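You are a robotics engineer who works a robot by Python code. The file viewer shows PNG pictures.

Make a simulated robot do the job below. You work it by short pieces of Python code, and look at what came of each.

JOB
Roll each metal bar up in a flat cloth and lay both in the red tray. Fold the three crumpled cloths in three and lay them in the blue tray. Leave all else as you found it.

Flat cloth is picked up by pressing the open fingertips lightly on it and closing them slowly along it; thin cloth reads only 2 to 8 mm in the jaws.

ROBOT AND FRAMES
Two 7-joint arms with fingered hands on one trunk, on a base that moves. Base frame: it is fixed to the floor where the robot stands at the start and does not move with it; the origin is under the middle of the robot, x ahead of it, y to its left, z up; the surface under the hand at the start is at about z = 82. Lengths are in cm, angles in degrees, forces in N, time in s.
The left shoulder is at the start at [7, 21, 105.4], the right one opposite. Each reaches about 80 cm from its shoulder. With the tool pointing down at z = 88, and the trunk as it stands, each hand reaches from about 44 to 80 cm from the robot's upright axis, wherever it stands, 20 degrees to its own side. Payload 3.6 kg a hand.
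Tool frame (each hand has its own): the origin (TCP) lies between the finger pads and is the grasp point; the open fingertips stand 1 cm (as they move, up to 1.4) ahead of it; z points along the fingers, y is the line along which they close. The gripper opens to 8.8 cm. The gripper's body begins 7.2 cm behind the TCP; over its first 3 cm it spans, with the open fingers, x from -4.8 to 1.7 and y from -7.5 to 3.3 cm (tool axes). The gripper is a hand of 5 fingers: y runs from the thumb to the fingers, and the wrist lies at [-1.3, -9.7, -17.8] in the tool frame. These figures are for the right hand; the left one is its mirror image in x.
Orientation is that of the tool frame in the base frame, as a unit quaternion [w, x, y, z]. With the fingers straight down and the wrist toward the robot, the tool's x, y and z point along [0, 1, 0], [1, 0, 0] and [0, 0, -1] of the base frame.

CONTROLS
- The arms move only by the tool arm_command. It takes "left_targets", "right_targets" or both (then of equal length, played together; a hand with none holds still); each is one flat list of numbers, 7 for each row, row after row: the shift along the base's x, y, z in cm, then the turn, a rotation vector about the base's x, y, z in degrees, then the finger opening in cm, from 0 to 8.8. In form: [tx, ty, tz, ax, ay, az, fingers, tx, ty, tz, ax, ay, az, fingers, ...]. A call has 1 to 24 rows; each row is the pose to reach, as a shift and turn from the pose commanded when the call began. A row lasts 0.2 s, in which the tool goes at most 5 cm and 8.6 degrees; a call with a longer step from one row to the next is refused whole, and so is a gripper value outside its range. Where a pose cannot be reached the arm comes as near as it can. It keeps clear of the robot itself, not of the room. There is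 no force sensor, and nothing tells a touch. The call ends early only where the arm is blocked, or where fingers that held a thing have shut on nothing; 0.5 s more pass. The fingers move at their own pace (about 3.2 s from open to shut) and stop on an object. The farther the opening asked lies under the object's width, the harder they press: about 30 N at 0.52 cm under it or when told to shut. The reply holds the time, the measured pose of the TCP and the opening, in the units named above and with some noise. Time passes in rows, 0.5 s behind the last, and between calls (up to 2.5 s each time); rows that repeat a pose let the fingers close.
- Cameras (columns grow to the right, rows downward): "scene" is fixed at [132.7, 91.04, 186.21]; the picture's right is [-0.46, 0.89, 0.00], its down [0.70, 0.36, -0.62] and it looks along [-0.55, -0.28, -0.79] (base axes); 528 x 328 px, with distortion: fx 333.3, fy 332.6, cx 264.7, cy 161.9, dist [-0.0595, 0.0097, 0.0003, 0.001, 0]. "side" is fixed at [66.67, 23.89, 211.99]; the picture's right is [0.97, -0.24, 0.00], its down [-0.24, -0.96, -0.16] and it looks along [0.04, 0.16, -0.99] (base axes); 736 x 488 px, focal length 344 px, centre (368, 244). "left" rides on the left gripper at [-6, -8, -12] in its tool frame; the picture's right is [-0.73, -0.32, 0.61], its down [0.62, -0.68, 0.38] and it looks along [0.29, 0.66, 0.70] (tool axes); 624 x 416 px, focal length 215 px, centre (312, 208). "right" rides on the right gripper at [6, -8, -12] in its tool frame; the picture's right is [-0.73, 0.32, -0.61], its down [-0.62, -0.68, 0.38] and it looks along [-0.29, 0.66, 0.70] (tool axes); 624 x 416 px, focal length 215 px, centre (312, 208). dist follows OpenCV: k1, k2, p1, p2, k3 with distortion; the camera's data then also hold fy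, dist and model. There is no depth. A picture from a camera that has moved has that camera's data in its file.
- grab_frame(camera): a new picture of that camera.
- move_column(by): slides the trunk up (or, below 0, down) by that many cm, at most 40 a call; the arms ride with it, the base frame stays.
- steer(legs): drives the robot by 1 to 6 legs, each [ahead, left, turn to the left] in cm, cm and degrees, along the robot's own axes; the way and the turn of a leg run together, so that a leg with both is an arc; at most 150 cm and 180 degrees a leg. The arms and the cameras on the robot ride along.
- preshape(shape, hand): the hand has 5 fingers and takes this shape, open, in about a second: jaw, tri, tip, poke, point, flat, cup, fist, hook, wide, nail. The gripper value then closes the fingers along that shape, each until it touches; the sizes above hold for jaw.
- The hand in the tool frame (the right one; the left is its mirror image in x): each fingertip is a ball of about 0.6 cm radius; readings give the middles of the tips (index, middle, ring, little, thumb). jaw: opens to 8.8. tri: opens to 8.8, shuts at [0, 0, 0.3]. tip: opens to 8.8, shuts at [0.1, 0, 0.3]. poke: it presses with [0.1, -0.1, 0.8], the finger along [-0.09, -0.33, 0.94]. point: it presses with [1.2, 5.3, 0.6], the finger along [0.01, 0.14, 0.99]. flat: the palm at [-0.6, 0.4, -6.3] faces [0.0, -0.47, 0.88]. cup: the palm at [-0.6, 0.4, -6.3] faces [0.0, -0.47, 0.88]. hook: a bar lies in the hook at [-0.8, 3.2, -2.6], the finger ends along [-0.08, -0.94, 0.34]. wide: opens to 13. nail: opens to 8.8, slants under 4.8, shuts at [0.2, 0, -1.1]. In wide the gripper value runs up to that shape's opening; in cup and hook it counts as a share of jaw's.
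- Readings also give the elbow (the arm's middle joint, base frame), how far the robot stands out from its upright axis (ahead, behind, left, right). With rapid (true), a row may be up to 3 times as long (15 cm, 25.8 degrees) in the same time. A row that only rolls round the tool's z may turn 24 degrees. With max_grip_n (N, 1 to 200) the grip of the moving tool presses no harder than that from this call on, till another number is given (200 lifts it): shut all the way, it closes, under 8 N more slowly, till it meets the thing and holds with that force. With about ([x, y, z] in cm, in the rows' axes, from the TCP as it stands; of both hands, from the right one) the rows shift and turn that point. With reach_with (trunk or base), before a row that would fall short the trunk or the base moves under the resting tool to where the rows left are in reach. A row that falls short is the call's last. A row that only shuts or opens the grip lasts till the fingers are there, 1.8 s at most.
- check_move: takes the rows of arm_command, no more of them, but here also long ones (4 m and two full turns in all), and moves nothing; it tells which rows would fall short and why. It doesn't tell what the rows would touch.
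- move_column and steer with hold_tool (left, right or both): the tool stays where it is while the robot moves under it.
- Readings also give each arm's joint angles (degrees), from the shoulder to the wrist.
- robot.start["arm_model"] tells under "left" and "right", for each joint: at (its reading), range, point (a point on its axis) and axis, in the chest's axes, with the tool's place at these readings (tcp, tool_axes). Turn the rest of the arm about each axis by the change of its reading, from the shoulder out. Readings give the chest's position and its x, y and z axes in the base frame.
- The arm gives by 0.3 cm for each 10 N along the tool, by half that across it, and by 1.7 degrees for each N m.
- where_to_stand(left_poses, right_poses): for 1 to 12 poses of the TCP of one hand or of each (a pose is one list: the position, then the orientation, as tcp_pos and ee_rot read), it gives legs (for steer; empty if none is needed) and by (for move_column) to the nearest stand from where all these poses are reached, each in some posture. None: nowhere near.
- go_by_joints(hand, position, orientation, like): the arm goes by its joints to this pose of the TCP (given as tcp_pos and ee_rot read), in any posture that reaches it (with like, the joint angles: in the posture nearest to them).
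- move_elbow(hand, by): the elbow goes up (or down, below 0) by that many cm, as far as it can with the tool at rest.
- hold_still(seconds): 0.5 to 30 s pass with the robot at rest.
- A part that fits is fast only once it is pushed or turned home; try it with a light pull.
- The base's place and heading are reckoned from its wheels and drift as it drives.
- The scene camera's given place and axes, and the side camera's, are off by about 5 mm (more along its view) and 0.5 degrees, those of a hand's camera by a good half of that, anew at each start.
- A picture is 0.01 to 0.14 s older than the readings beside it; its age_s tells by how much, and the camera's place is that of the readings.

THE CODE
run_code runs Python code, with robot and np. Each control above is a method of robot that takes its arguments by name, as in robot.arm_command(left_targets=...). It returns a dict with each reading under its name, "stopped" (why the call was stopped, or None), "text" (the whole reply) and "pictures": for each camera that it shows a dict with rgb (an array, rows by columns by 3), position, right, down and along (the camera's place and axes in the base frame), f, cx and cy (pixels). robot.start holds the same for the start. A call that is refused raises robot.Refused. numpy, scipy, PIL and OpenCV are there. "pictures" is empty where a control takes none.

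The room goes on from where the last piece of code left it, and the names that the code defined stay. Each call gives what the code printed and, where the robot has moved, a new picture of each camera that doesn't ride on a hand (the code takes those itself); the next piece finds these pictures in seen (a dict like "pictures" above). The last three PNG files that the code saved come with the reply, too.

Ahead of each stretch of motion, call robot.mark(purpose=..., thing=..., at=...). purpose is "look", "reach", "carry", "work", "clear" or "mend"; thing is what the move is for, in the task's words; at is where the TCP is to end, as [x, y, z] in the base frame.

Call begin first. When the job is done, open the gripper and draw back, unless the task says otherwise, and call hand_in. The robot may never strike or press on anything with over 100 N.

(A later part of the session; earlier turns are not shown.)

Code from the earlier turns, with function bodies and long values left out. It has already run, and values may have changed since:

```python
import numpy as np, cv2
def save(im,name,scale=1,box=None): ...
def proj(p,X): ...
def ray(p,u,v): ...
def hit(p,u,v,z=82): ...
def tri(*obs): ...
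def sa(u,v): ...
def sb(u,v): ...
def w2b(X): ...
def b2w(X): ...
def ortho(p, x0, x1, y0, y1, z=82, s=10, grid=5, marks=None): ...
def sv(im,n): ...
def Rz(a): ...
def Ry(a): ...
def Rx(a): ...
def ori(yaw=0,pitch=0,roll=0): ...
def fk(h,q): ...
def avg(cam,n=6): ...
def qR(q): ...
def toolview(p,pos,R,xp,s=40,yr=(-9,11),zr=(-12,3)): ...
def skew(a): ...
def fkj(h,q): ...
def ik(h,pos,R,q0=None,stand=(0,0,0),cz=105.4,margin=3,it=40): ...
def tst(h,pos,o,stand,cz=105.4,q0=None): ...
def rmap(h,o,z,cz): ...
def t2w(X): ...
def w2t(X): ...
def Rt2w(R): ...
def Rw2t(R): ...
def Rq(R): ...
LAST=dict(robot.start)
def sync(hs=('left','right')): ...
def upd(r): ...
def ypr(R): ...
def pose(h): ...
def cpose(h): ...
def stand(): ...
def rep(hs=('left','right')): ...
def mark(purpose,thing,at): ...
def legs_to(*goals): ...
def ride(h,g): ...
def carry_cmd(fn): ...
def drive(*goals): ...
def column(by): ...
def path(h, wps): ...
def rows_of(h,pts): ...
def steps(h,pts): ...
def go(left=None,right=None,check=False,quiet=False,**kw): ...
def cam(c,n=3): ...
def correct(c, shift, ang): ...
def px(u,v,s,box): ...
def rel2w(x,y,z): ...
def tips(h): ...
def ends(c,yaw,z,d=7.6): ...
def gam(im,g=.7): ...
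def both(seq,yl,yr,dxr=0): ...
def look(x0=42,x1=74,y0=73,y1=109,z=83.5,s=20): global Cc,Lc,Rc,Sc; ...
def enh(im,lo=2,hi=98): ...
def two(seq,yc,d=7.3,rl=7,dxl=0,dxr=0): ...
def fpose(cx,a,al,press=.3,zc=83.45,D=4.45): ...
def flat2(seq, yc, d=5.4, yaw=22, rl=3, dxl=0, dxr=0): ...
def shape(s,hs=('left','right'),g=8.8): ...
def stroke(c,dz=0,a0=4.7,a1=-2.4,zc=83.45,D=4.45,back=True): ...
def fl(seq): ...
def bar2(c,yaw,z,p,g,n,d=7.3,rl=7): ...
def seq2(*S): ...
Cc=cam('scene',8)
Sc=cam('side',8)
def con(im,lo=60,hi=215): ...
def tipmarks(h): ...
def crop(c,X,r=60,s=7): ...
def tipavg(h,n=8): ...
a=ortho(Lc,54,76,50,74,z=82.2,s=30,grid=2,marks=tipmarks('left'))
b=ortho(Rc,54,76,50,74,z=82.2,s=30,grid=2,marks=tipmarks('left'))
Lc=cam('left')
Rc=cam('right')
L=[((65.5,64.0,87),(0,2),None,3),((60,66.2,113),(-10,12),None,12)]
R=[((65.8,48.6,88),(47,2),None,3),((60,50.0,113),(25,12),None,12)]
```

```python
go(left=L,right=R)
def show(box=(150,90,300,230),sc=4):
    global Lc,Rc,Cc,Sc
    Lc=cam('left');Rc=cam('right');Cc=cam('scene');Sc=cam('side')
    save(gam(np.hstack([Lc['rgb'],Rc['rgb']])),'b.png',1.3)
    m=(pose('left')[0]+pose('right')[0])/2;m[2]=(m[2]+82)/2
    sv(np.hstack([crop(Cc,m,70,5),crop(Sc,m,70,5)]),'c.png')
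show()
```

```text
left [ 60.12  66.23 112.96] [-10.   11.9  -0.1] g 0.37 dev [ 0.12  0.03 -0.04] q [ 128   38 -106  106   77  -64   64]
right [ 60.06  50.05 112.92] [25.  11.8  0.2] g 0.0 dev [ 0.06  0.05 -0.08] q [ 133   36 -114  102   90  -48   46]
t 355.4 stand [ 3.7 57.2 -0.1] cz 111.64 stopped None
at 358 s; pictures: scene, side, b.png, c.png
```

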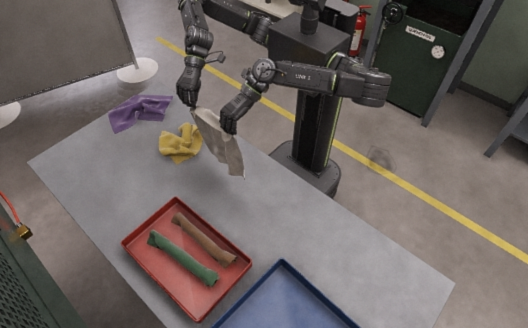

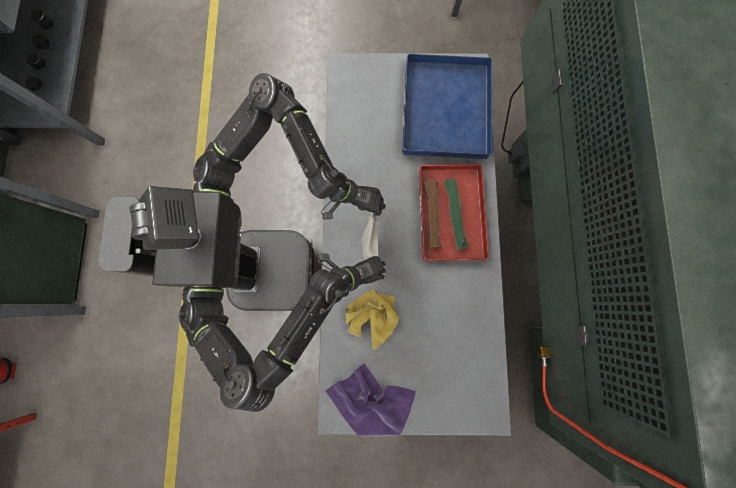

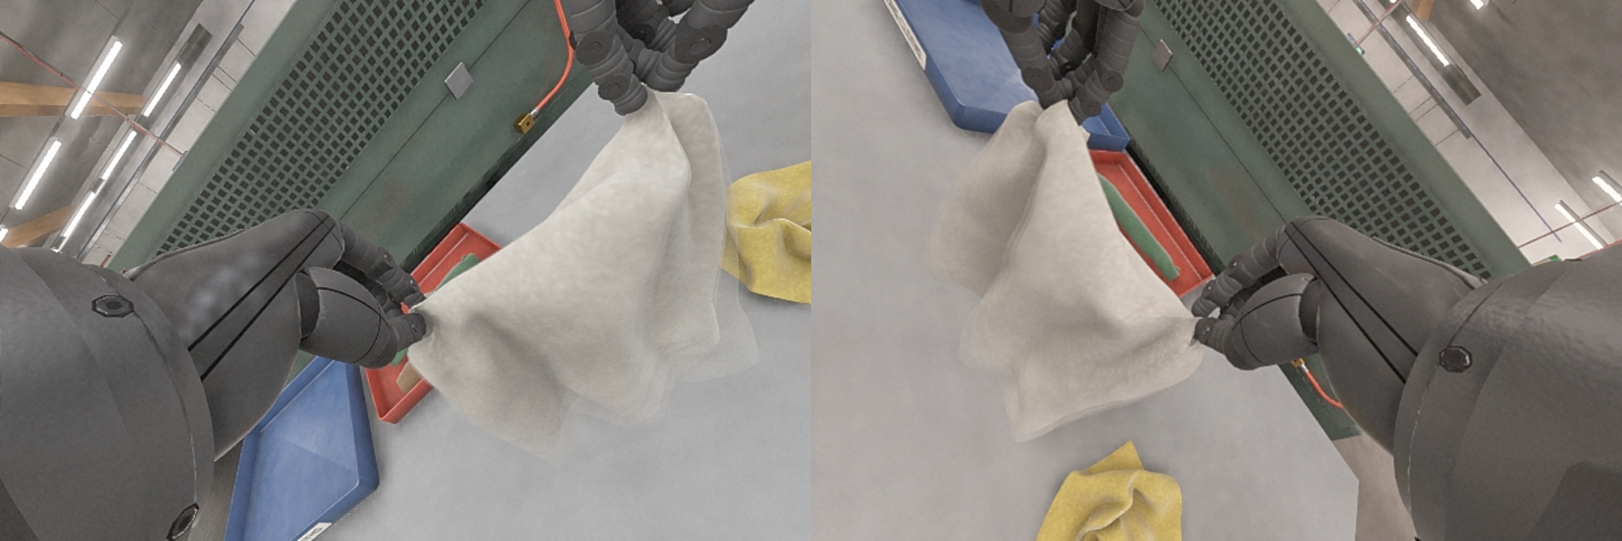

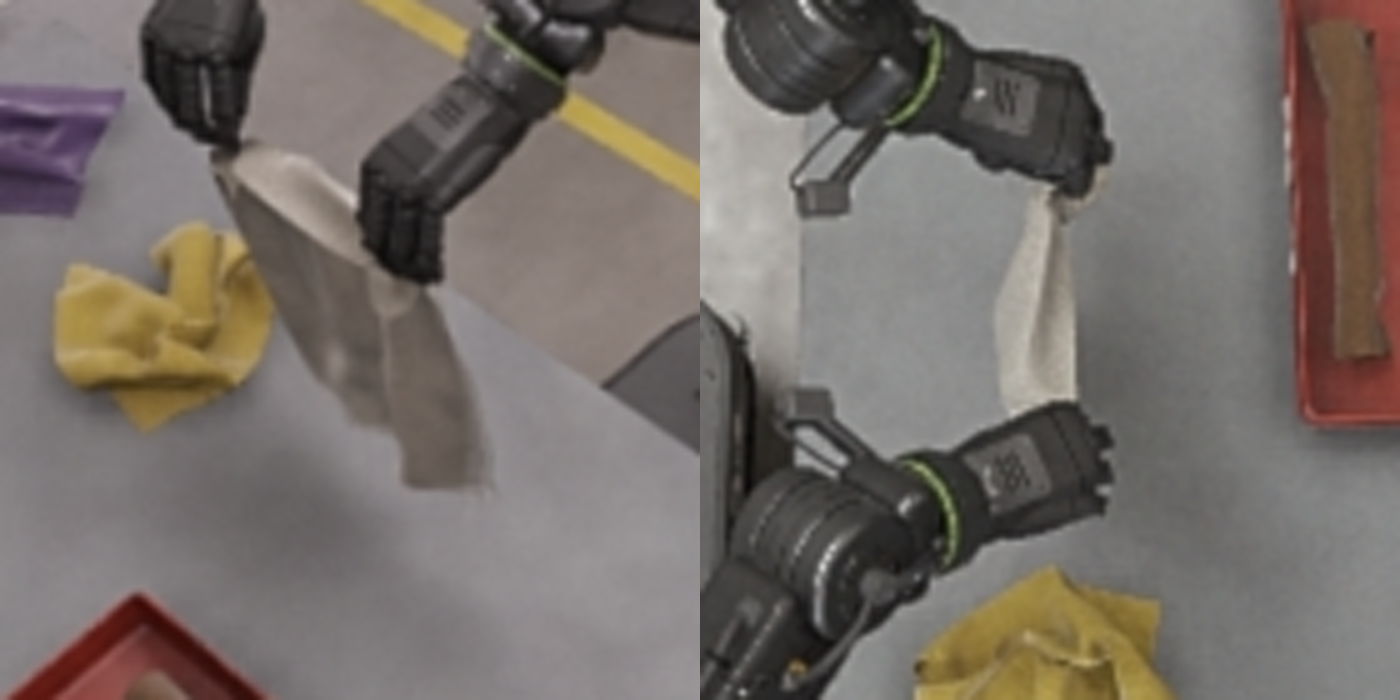

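```python
def vortho(p,x,y0,y1,z0,z1,s=20,grid=2,marks=None):
    H=int((z1-z0)*s);Wd=int((y1-y0)*s)
    zs=z1-(np.arange(H)+.5)/s; ys=y1-(np.arange(Wd)+.5)/s
    Z,Y=np.meshgrid(zs,ys,indexing='ij')
    uv=proj(p,w2b(np.stack([np.full_like(Z,x),Y,Z],-1))).astype(np.float32)
    im=cv2.remap(p['rgb'],uv[...,0],uv[...,1],cv2.INTER_CUBIC);ov=im.copy()
    for z in np.arange(np.ceil(z0/grid)*grid,z1,grid): r=int((z1-z)*s);cv2.line(ov,(0,r),(Wd,r),(0,255,255),1)
    for y in np.arange(np.ceil(y0/grid)*grid,y1,grid): c=int((y1-y)*s);cv2.line(ov,(c,0),(c,H),(0,255,255),1)
    im=cv2.addWeighted(ov,.2,im,.8,0)
    for z in np.arange(np.ceil(z0/grid)*grid,z1,grid): cv2.putText(im,'%g'%z,(2,int((z1-z)*s)+4),0,.42,(255,255,0),1,cv2.LINE_AA)
    for y in np.arange(np.ceil(y0/grid)*grid,y1,grid): cv2.putText(im,'%g'%y,(int((y1-y)*s)-10,H-4),0,.42,(255,255,0),1,cv2.LINE_AA)
    return im
for i in range(4): robot.grab_frame(camera='scene')
show()
sv(np.hstack([con(vortho(c,60,42,74,82,116,s=17)) for c in (Cc,Lc,Rc)]),'a.png')
save(np.hstack([con(Lc['rgb'])[40:380,280:620],con(Rc['rgb'])[40:380,40:380]]),'b.png',2.4)
```

```text
at 359 s; pictures: c.png, a.png, b.png
```

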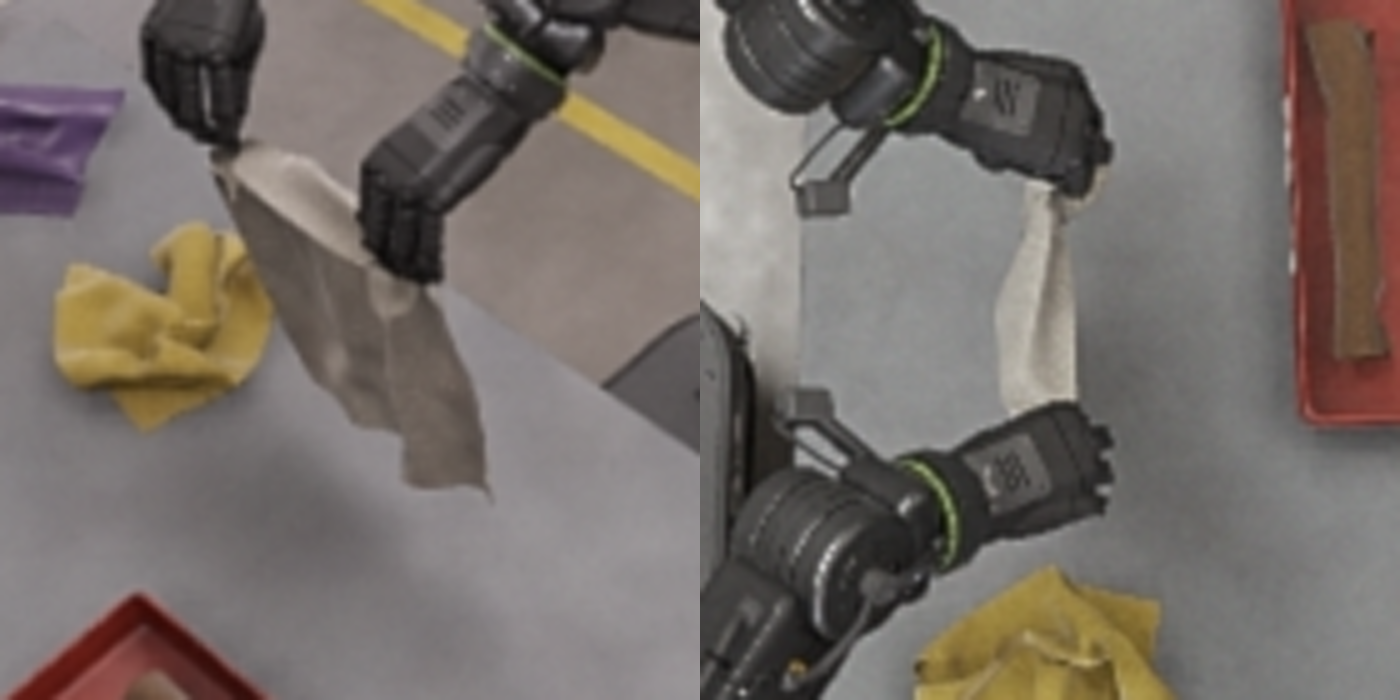

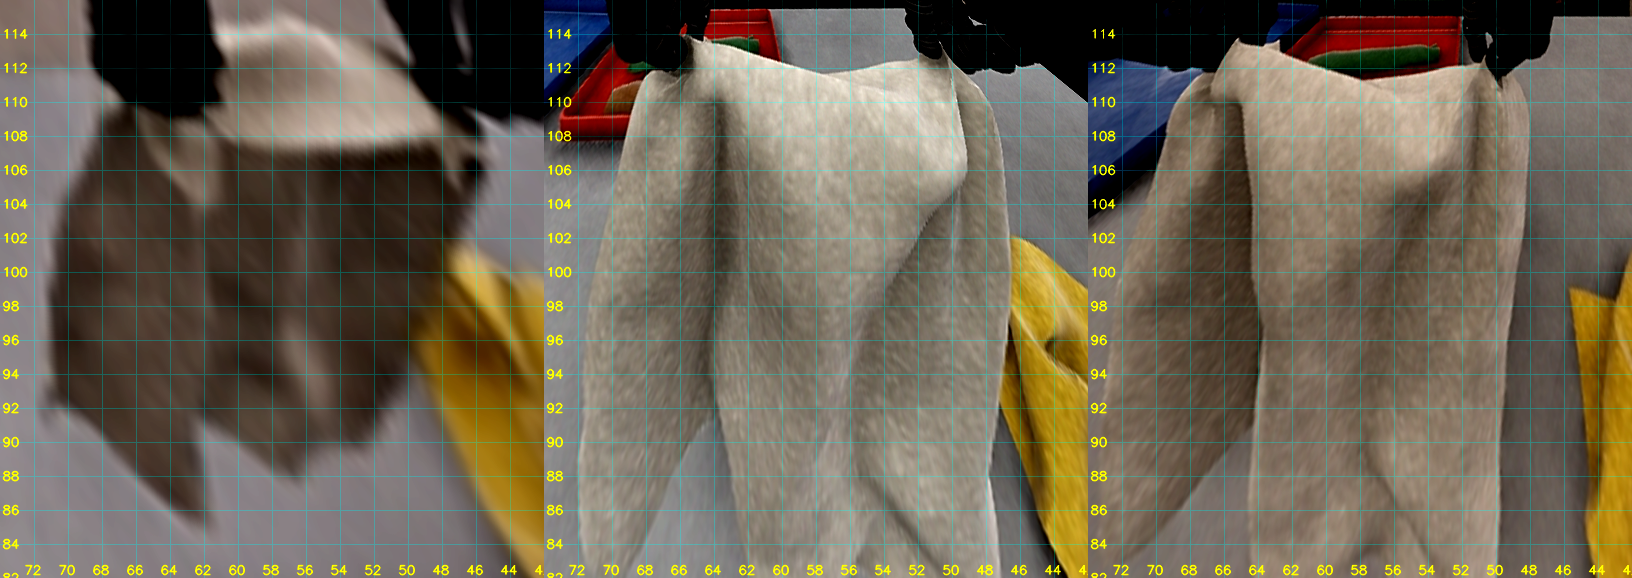

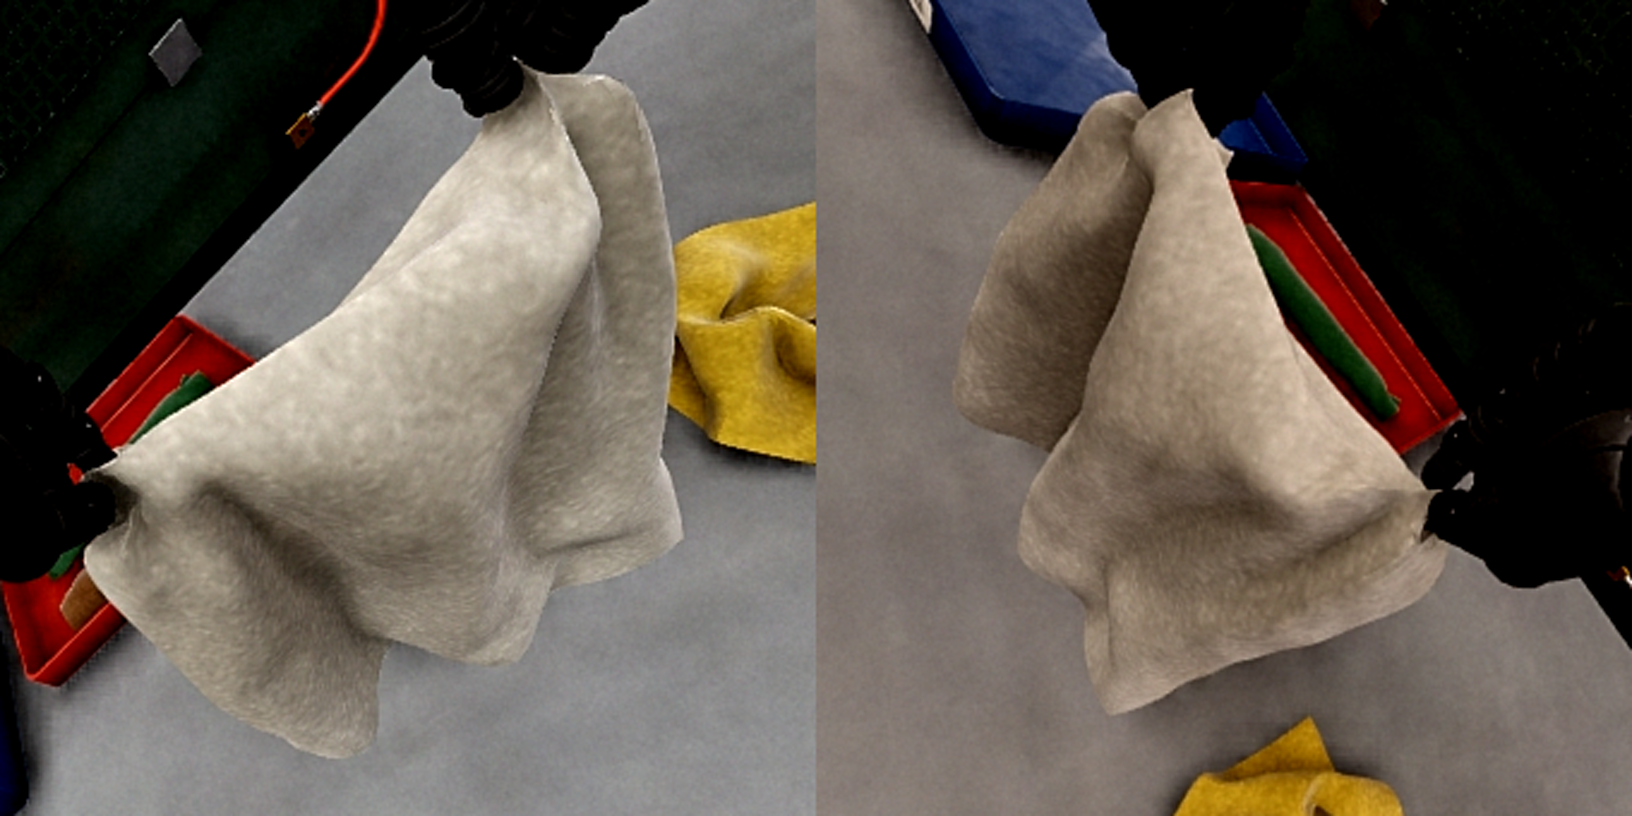

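```python
X,e=tri((Lc,563.3,265),(Rc,164.6,336.7));print(b2w(X).round(1),e)
# left lower corner in scene crop
m=(pose('left')[0]+pose('right')[0])/2;m[2]=(m[2]+82)/2
u,v=proj(Cc,w2b(m)).round().astype(int)
def sc(px_,py_): return (Cc,u-70+px_/5,v-70+py_/5)
for nm,o in dict(a=((Lc,280+360/2.4,40+755/2.4),sc(490,497)),b=((Rc,40+(957-816)/2.4,40+405/2.4),sc(490,497)),c=((Lc,563.3,265),sc(310,378))).items():
    X,e=tri(*o);print(nm,b2w(X).round(1),e)
print(tips('left').round(1),tips('right').round(1))
```

```text
[57.5 50.6 86.6] [0.21, 0.21]
a [58.2 69.4 88.1] [0.01, 0.01]
b [58.4 69.6 88.5] [0.04, 0.04]
c [57.8 49.9 85.3] [0.4, 0.4]
[[ 61.   65.6 112.8]
 [ 60.8  67.1 112.9]
 [ 60.8  68.4 112.9]
 [ 60.9  69.7 114. ]
 [ 60.1  66.4 112.9]] [[ 60.7  51.1 112.7]
 [ 60.7  49.4 112.8]
 [ 61.2  48.  112.9]
 [ 61.6  46.7 114. ]
 [ 59.9  50.  112.8]]
at 359 s; pictures: none, as the robot has not moved
```

```python
mark('work','white crumpled cloth, lay it out flat',[49,70.6,83.6])
def both(wl,yl,yr,yawl,yawr):
    # wl: (x,z,pitch,grip,n)
    return dict(left=[((x,yl,z),(yawl,p),g,n) for x,z,p,g,n in wl],right=[((x,yr,z),(yawr,p),g,n) for x,z,p,g,n in wl])
A=both([(75.5,113,22,None,8),(75.5,109.5,22,None,3),(62,95,10,None,7),(49,83.8,0,None,7)],70.6,54,-15,25)
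r=go(**A,check=True)
```

```text
left rows 25 max step 3.4 cm 1.7 deg
right rows 25 max step 3.4 cm 1.7 deg
every row is in reach
left fingertips at the last pose, as now bent (base frame): [[65.7, 56.6, 83.4], [66.0, 58.3, 83.6], [66.4, 59.5, 83.7], [67.2, 60.6, 84.8], [65.2, 57.7, 83.8]]
right fingertips at the last pose, as now bent (base frame): [[62.0, 42.2, 83.4], [61.7, 40.6, 83.6], [61.8, 39.2, 83.8], [62.2, 38.0, 84.8], [61.1, 41.4, 83.7]]
at 359 s; pictures: scene, side
```

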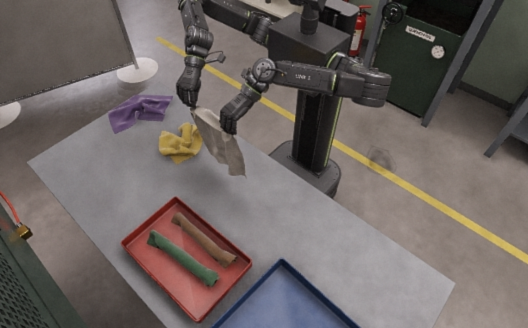

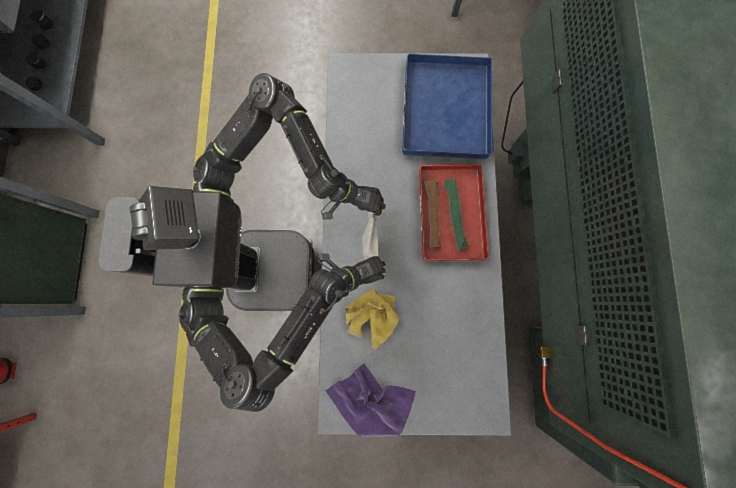

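```python
A=both([(76,113,22,None,9),(74,109.5,20,None,3),(62,95.5,10,None,7),(49,83.9,0,None,7)],70.6,54,-15,25)
go(**A)
look(42,80,44,82,82.3,18)
```

```text
left [49.04 70.66 83.9 ] [-15.   -0.1  -0.1] g 0.22 dev [0.04 0.06 0.  ] q [  96   52 -118  129   38  -58   83]
right [49.08 53.99 83.92] [24.8  0.1 -0.2] g 0.0 dev [ 0.08 -0.01  0.02] q [ 104   28 -126  122   40  -52   93]
t 366.0 stand [ 3.7 57.2 -0.1] cz 111.68 stopped None
at 366 s; pictures: scene, side, b.png, c.png
```

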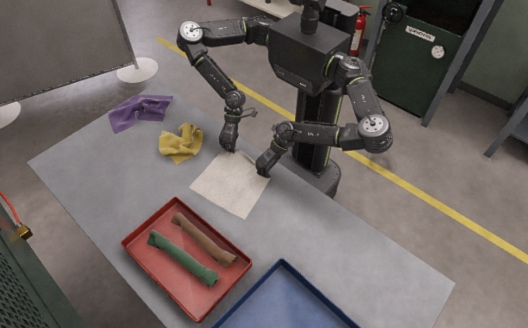

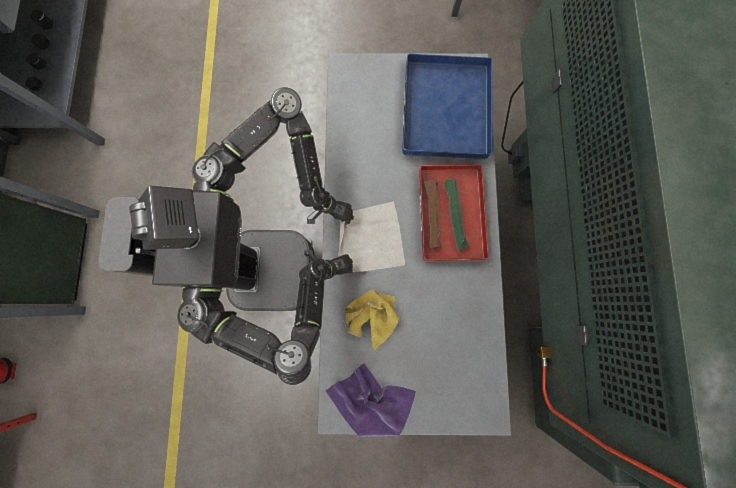

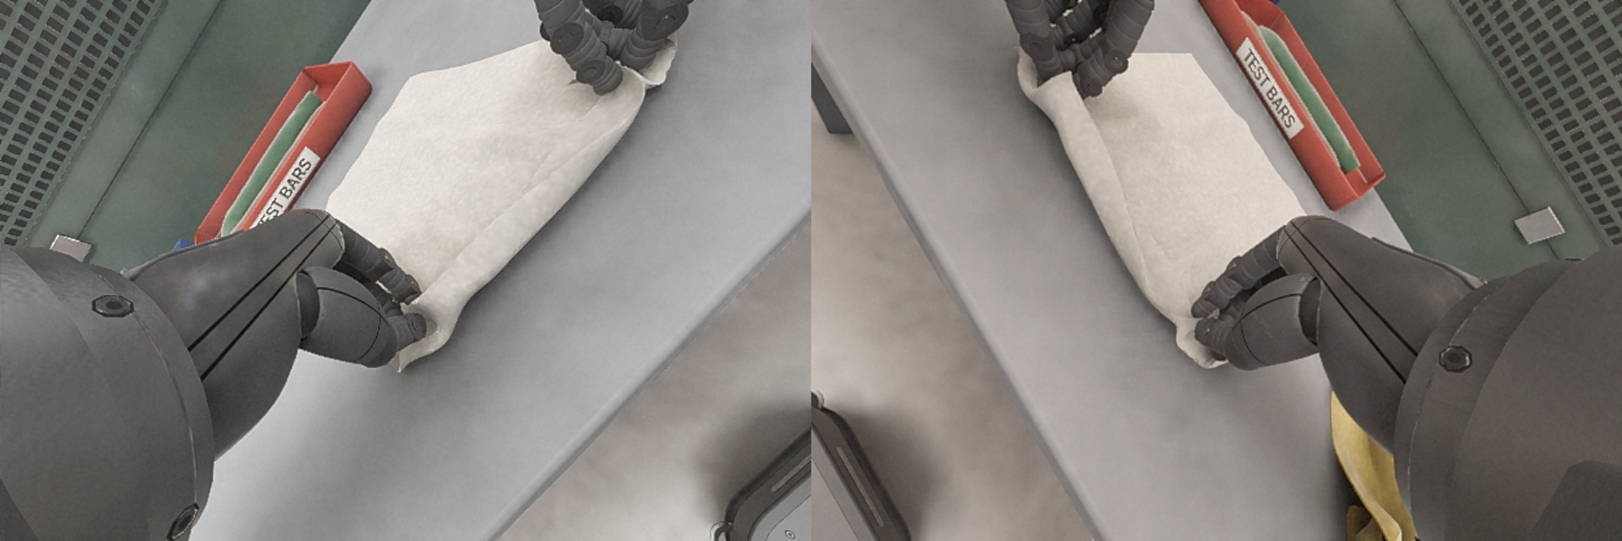

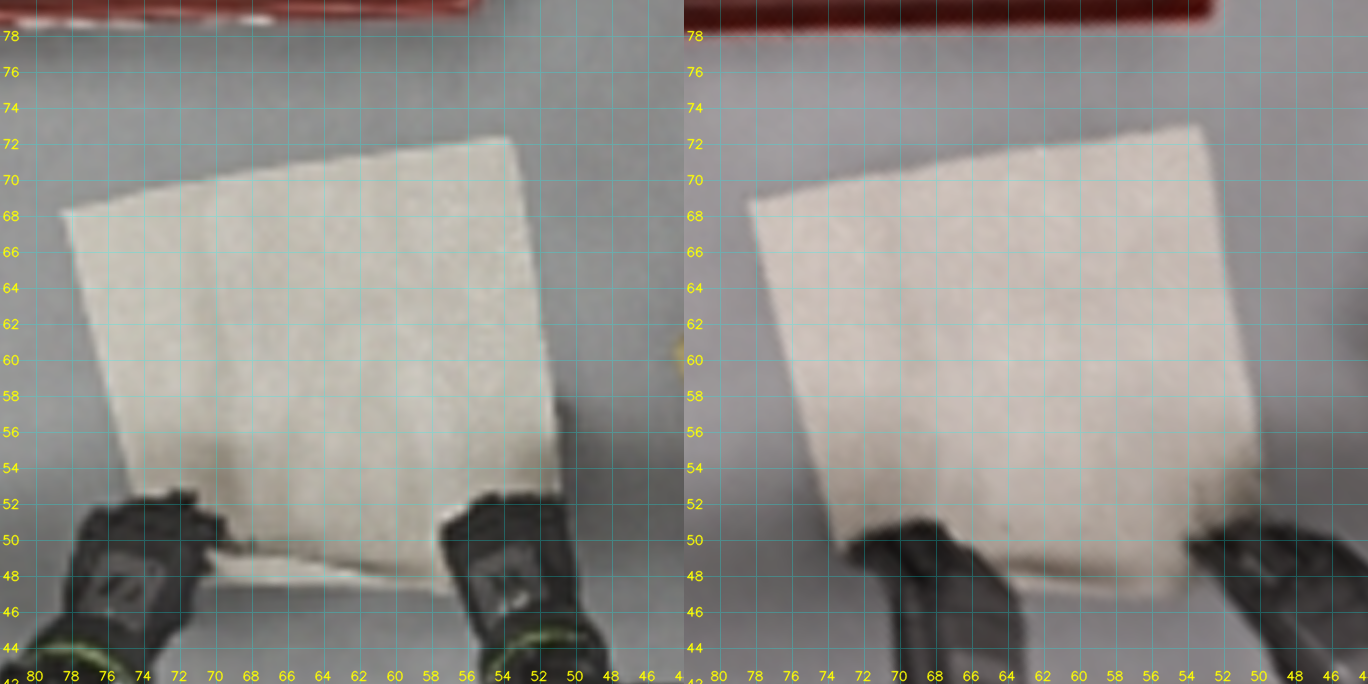

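```python
FL=np.array([68.5,78.4]);FR=np.array([72.6,53.5])
def corner_tcps(FL,FR,inn=2.8,side=1.8):
    t=(FL-FR)/np.linalg.norm(FL-FR);nrm=np.array([t[1],-t[0]]);yaw=np.degrees(np.arctan2(nrm[1],nrm[0]))
    return FL-inn*nrm-side*t,FR-inn*nrm+side*t,yaw,nrm,t
PL,PR,yw,nrm,tt=corner_tcps(FL,FR);print(PL,PR,yw)
mark('clear','white cloth, let the hem go',[47,70.6,87])
go(left=[((47.6,70.6,86),None,0.6,3),((47.2,70.6,87),None,3.0,5)],right=[((47.6,54,86),None,0.6,3),((47.2,54,87),None,3.0,5)],quiet=True)
mark('reach','white cloth, far corners',[*PL,85.5])
go(left=[((50,71.5,92),(-10,1),None,3),((*PL,85.5),(yw,2.2),None,8)],right=[((50,54.2,92),(22,1),None,3),((*PR,85.5),(yw,2.2),None,8)])
look(40,80,44,84,82.2,17)
a=ortho(Lc,60,78,68,84,z=82.2,s=40,grid=2,marks=tipmarks('left'));b=ortho(Rc,60,78,48,64,z=82.2,s=40,grid=2,marks=tipmarks('right'))
sv(np.hstack([con(a),con(b)]),'a.png')
```

```text
[66.02965022 76.16899755] [69.54475508 54.82116557] 9.350343628423762
left [66.14 76.23 85.41] [ 9.5  2.4 -0.2] g 2.83 dev [ 0.11  0.06 -0.09] q [  96   40 -115   93   51  -56   82]
right [69.65 54.84 85.37] [ 9.5  2.  -0. ] g 2.92 dev [ 0.11  0.02 -0.13] q [  97   12 -119   71   66  -44   68]
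t 371.7 stand [ 3.7 57.2 -0.1] cz 111.76 stopped None
at 372 s; pictures: scene, side, b.png, c.png, a.png
```

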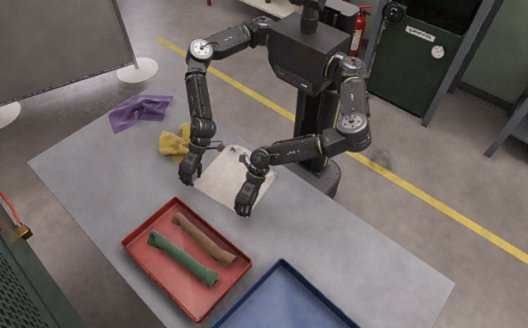

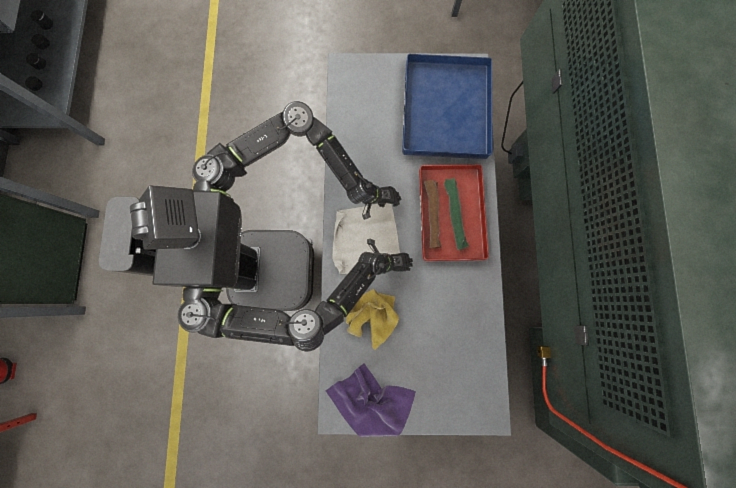

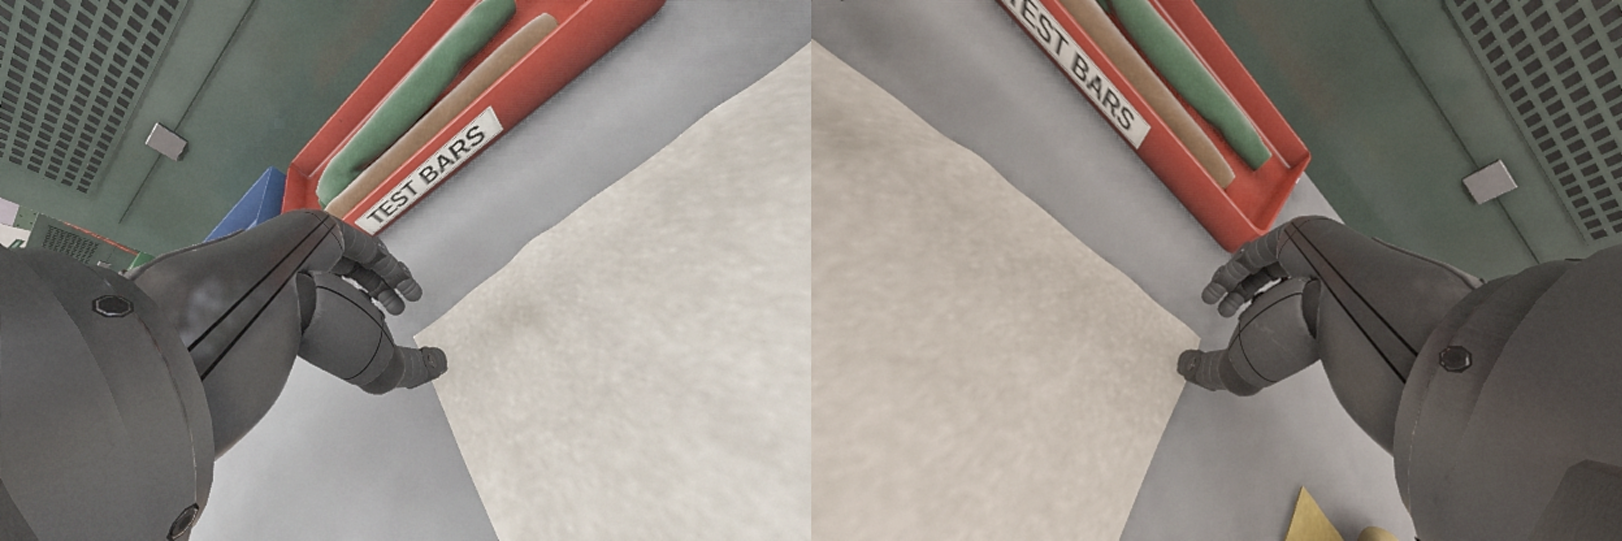

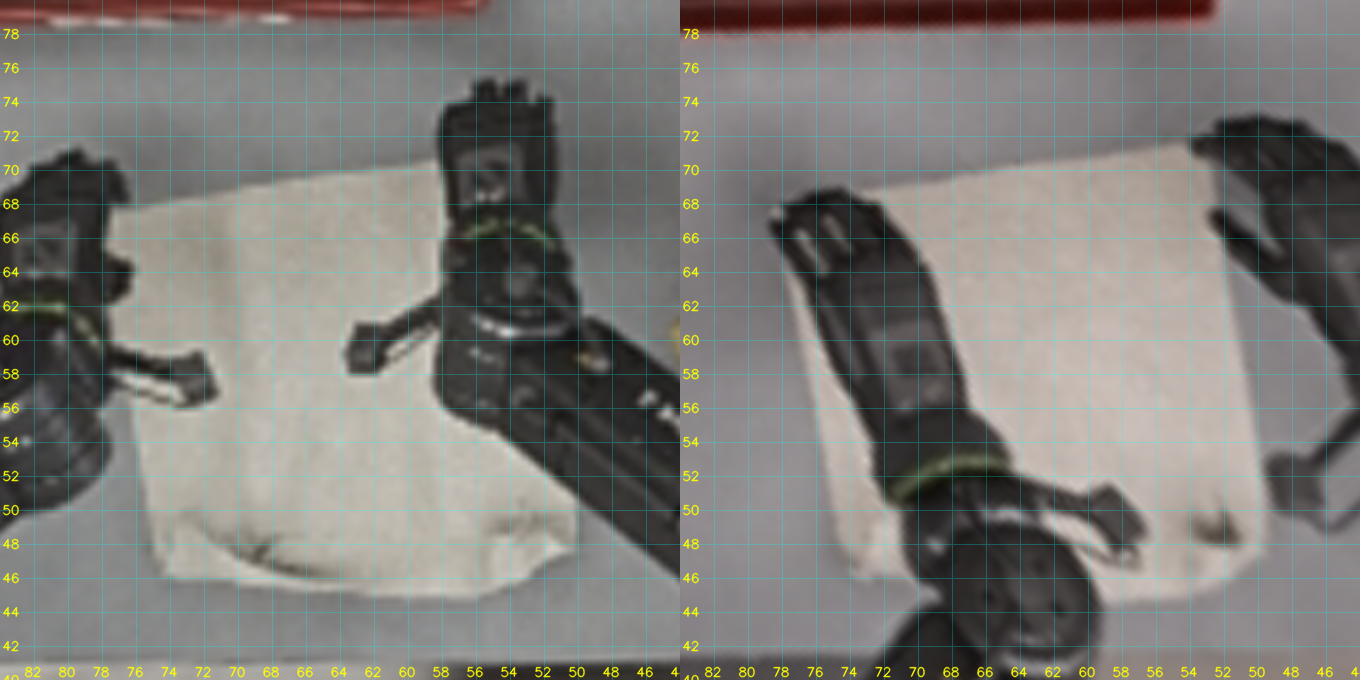

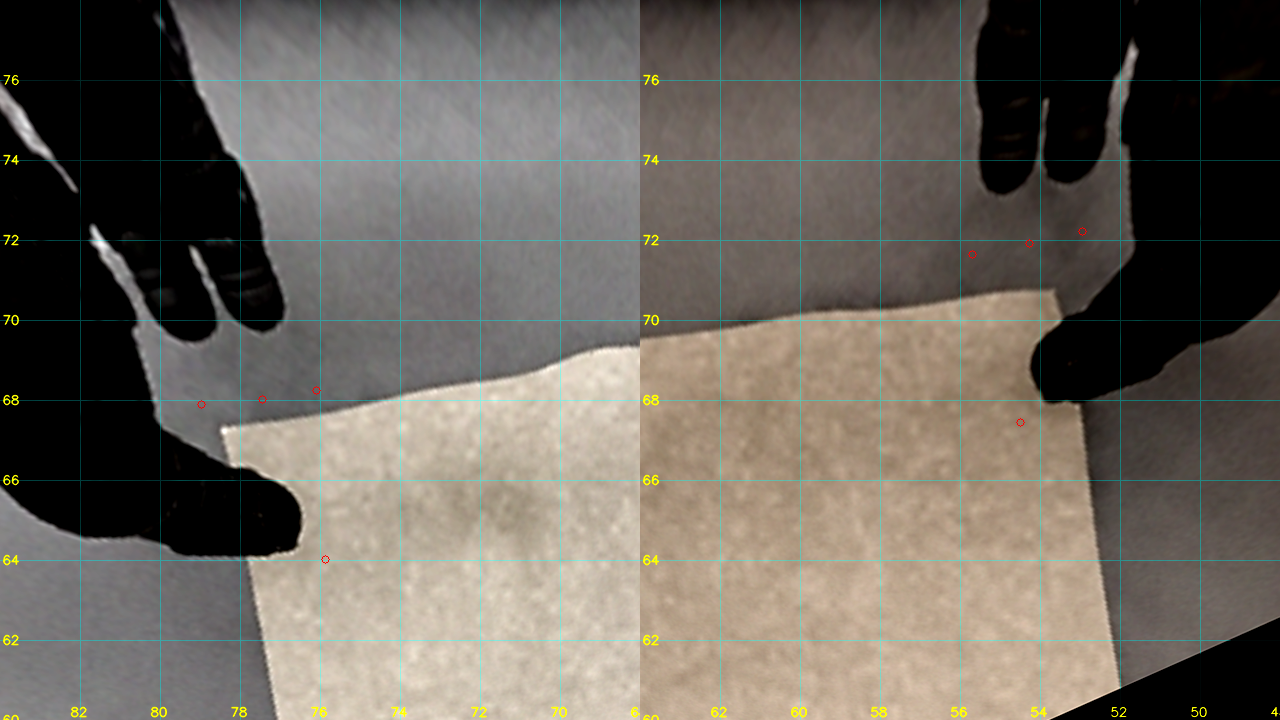

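```python
Sc=cam('side',8);Cc=cam('scene',8)
sv(np.hstack([con(crop(Sc,[52,62,82.2],40,9)),con(crop(Cc,[52,62,82.2],40,9))]),'c.png')
```

```text
at 372 s; pictures: c.png
```

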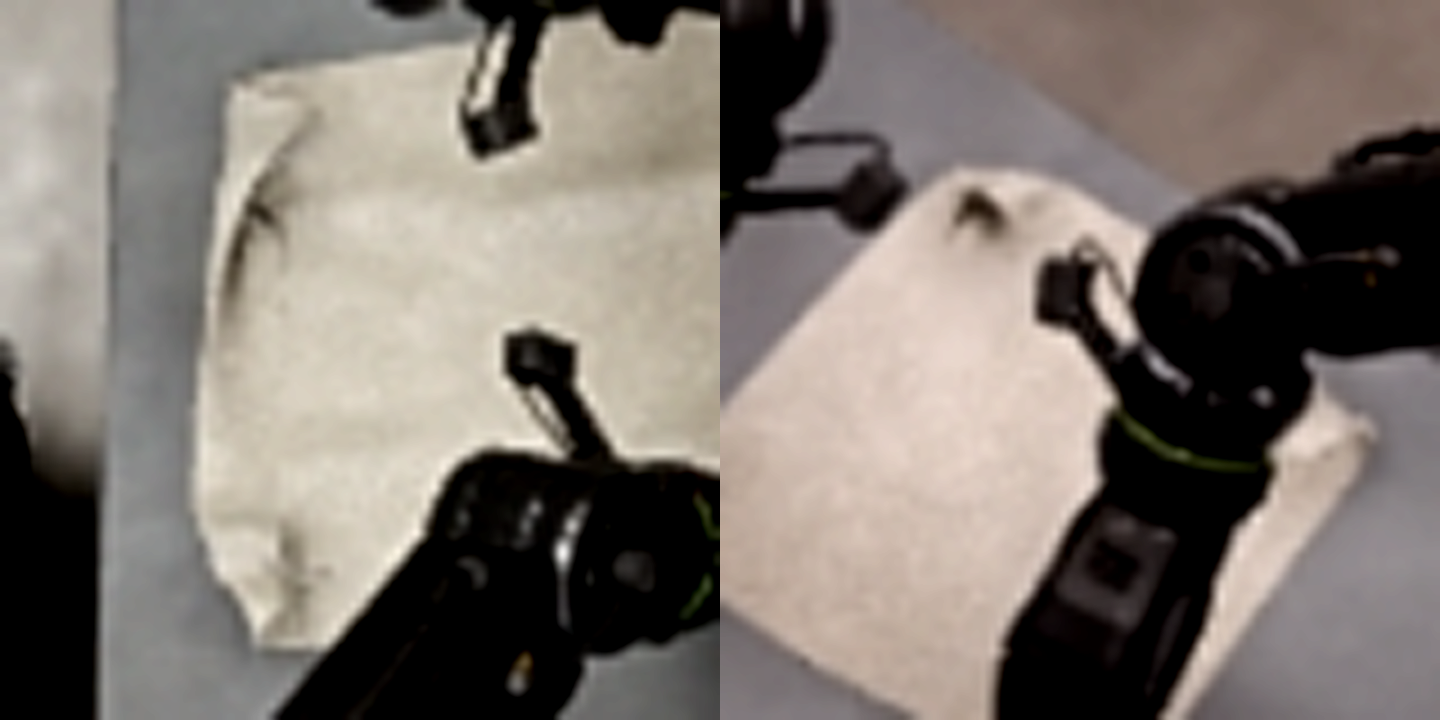

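```python
FL=np.array([67.3,78.45]);FR=np.array([70.8,53.6])
PL,PR,yw,nrm,tt=corner_tcps(FL,FR,2.85,1.9);print(PL,PR,yw)
mark('reach','white cloth, far corners',[*PL,82.85])
def pinch2(PL,PR,yw,nrm,sh=-0.8,z=82.85,g=3.0):
    go(left=[((*PL,83.8),(yw,2.2),g,2),((*PL,z),None,None,2),((*(PL+sh*nrm),z),None,0,9),(None,None,0,1)],
       right=[((*PR,83.8),(yw,2.2),g,2),((*PR,z),None,None,2),((*(PR+sh*nrm),z),None,0,9),(None,None,0,1)],max_grip_n=12)
    print(LAST['left_fingertips']);print(LAST['right_fingertips'])
def tipview():
    global Lc,Rc
    Lc=cam('left');Rc=cam('right')
    sv(np.vstack([np.hstack([crop(Lc,pose('left')[0],60,5),crop(Rc,pose('right')[0],60,5)])]),'d.png')
    save(gam(np.hstack([Lc['rgb'],Rc['rgb']])),'b.png',1.3)
pinch2(PL,PR,yw,nrm);tipview()
```

```text
[64.74284465 76.17108435] [67.71286427 55.08394507] 8.017093073655328
left [63.97 76.05 83.1 ] [ 8.2  2.5 -0.1] g 0.0 dev [ 0.02 -0.01  0.25] q [  93   41 -115   97   46  -56   86]
right [67.03 55.04 82.96] [8.2 2.4 0. ] g 0.79 dev [0.11 0.07 0.11] q [  95   14 -120   78   58  -46   78]
t 377.5 stand [ 3.7 57.2 -0.1] cz 111.77 stopped None
[[-0.57, 0.28, 0.38], [0.93, -0.03, 0.31], [2.44, -0.14, 0.07], [3.54, -0.05, -0.97], [0.09, -0.23, 0.26]]
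[[0.51, 1.03, 0.31], [-0.87, 0.98, 0.2], [-2.33, 0.52, -0.05], [-3.48, 0.64, -0.98], [0.1, -0.36, -0.04]]
at 379 s; pictures: scene, side, d.png, b.png
```

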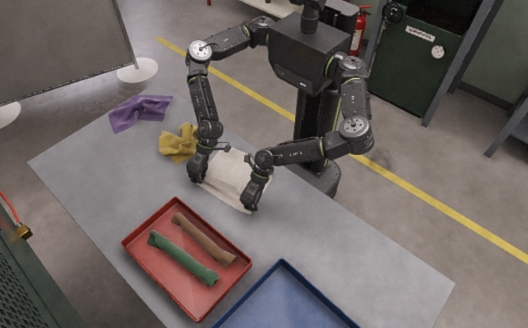

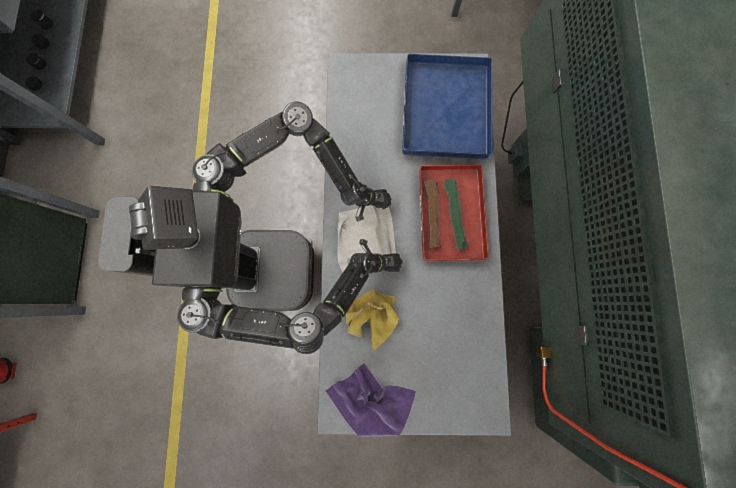

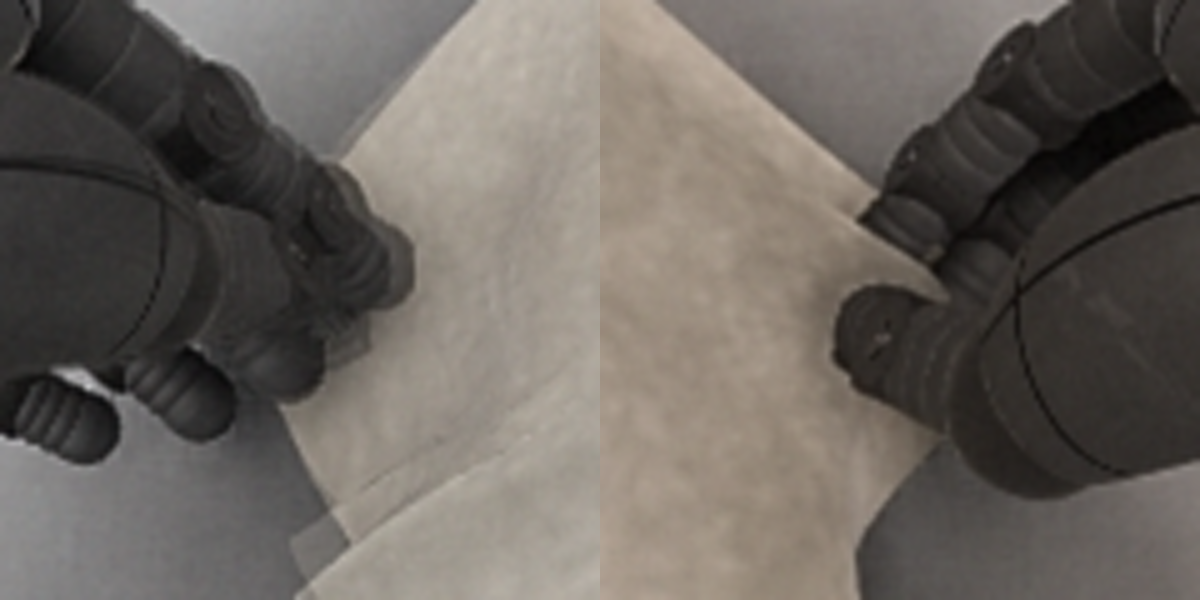

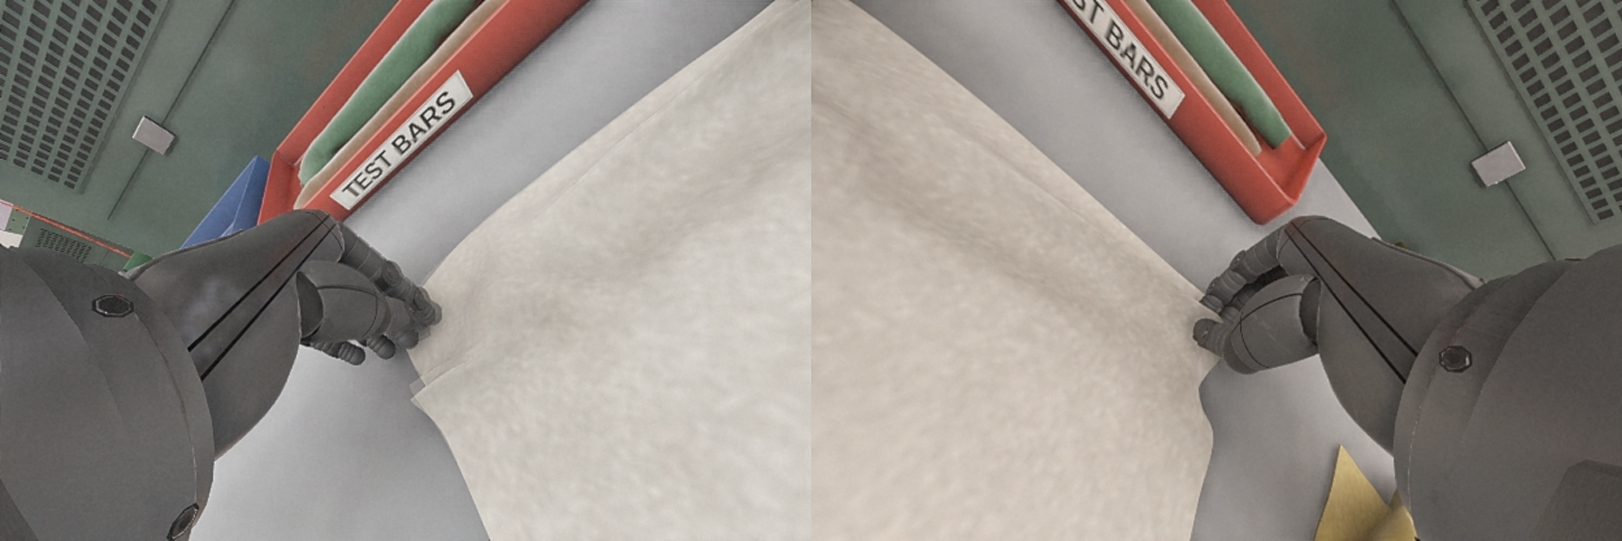

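```python
Lc=cam('left');Rc=cam('right');Sc=cam('side',6);Cc=cam('scene',6)
a=ortho(Lc,54,72,66,84,z=82.2,s=40,grid=2,marks=tipmarks('left'));b=ortho(Cc,54,72,66,84,z=82.2,s=40,grid=2)
sv(np.hstack([con(a),con(b)]),'a.png')
sv(np.hstack([con(crop(Lc,pose('left')[0]+[-2,-1,0],70,5)),con(crop(Sc,[60,66,82.2],40,9))[:700]]),'d.png')
```

```text
at 384 s; pictures: a.png, d.png
```

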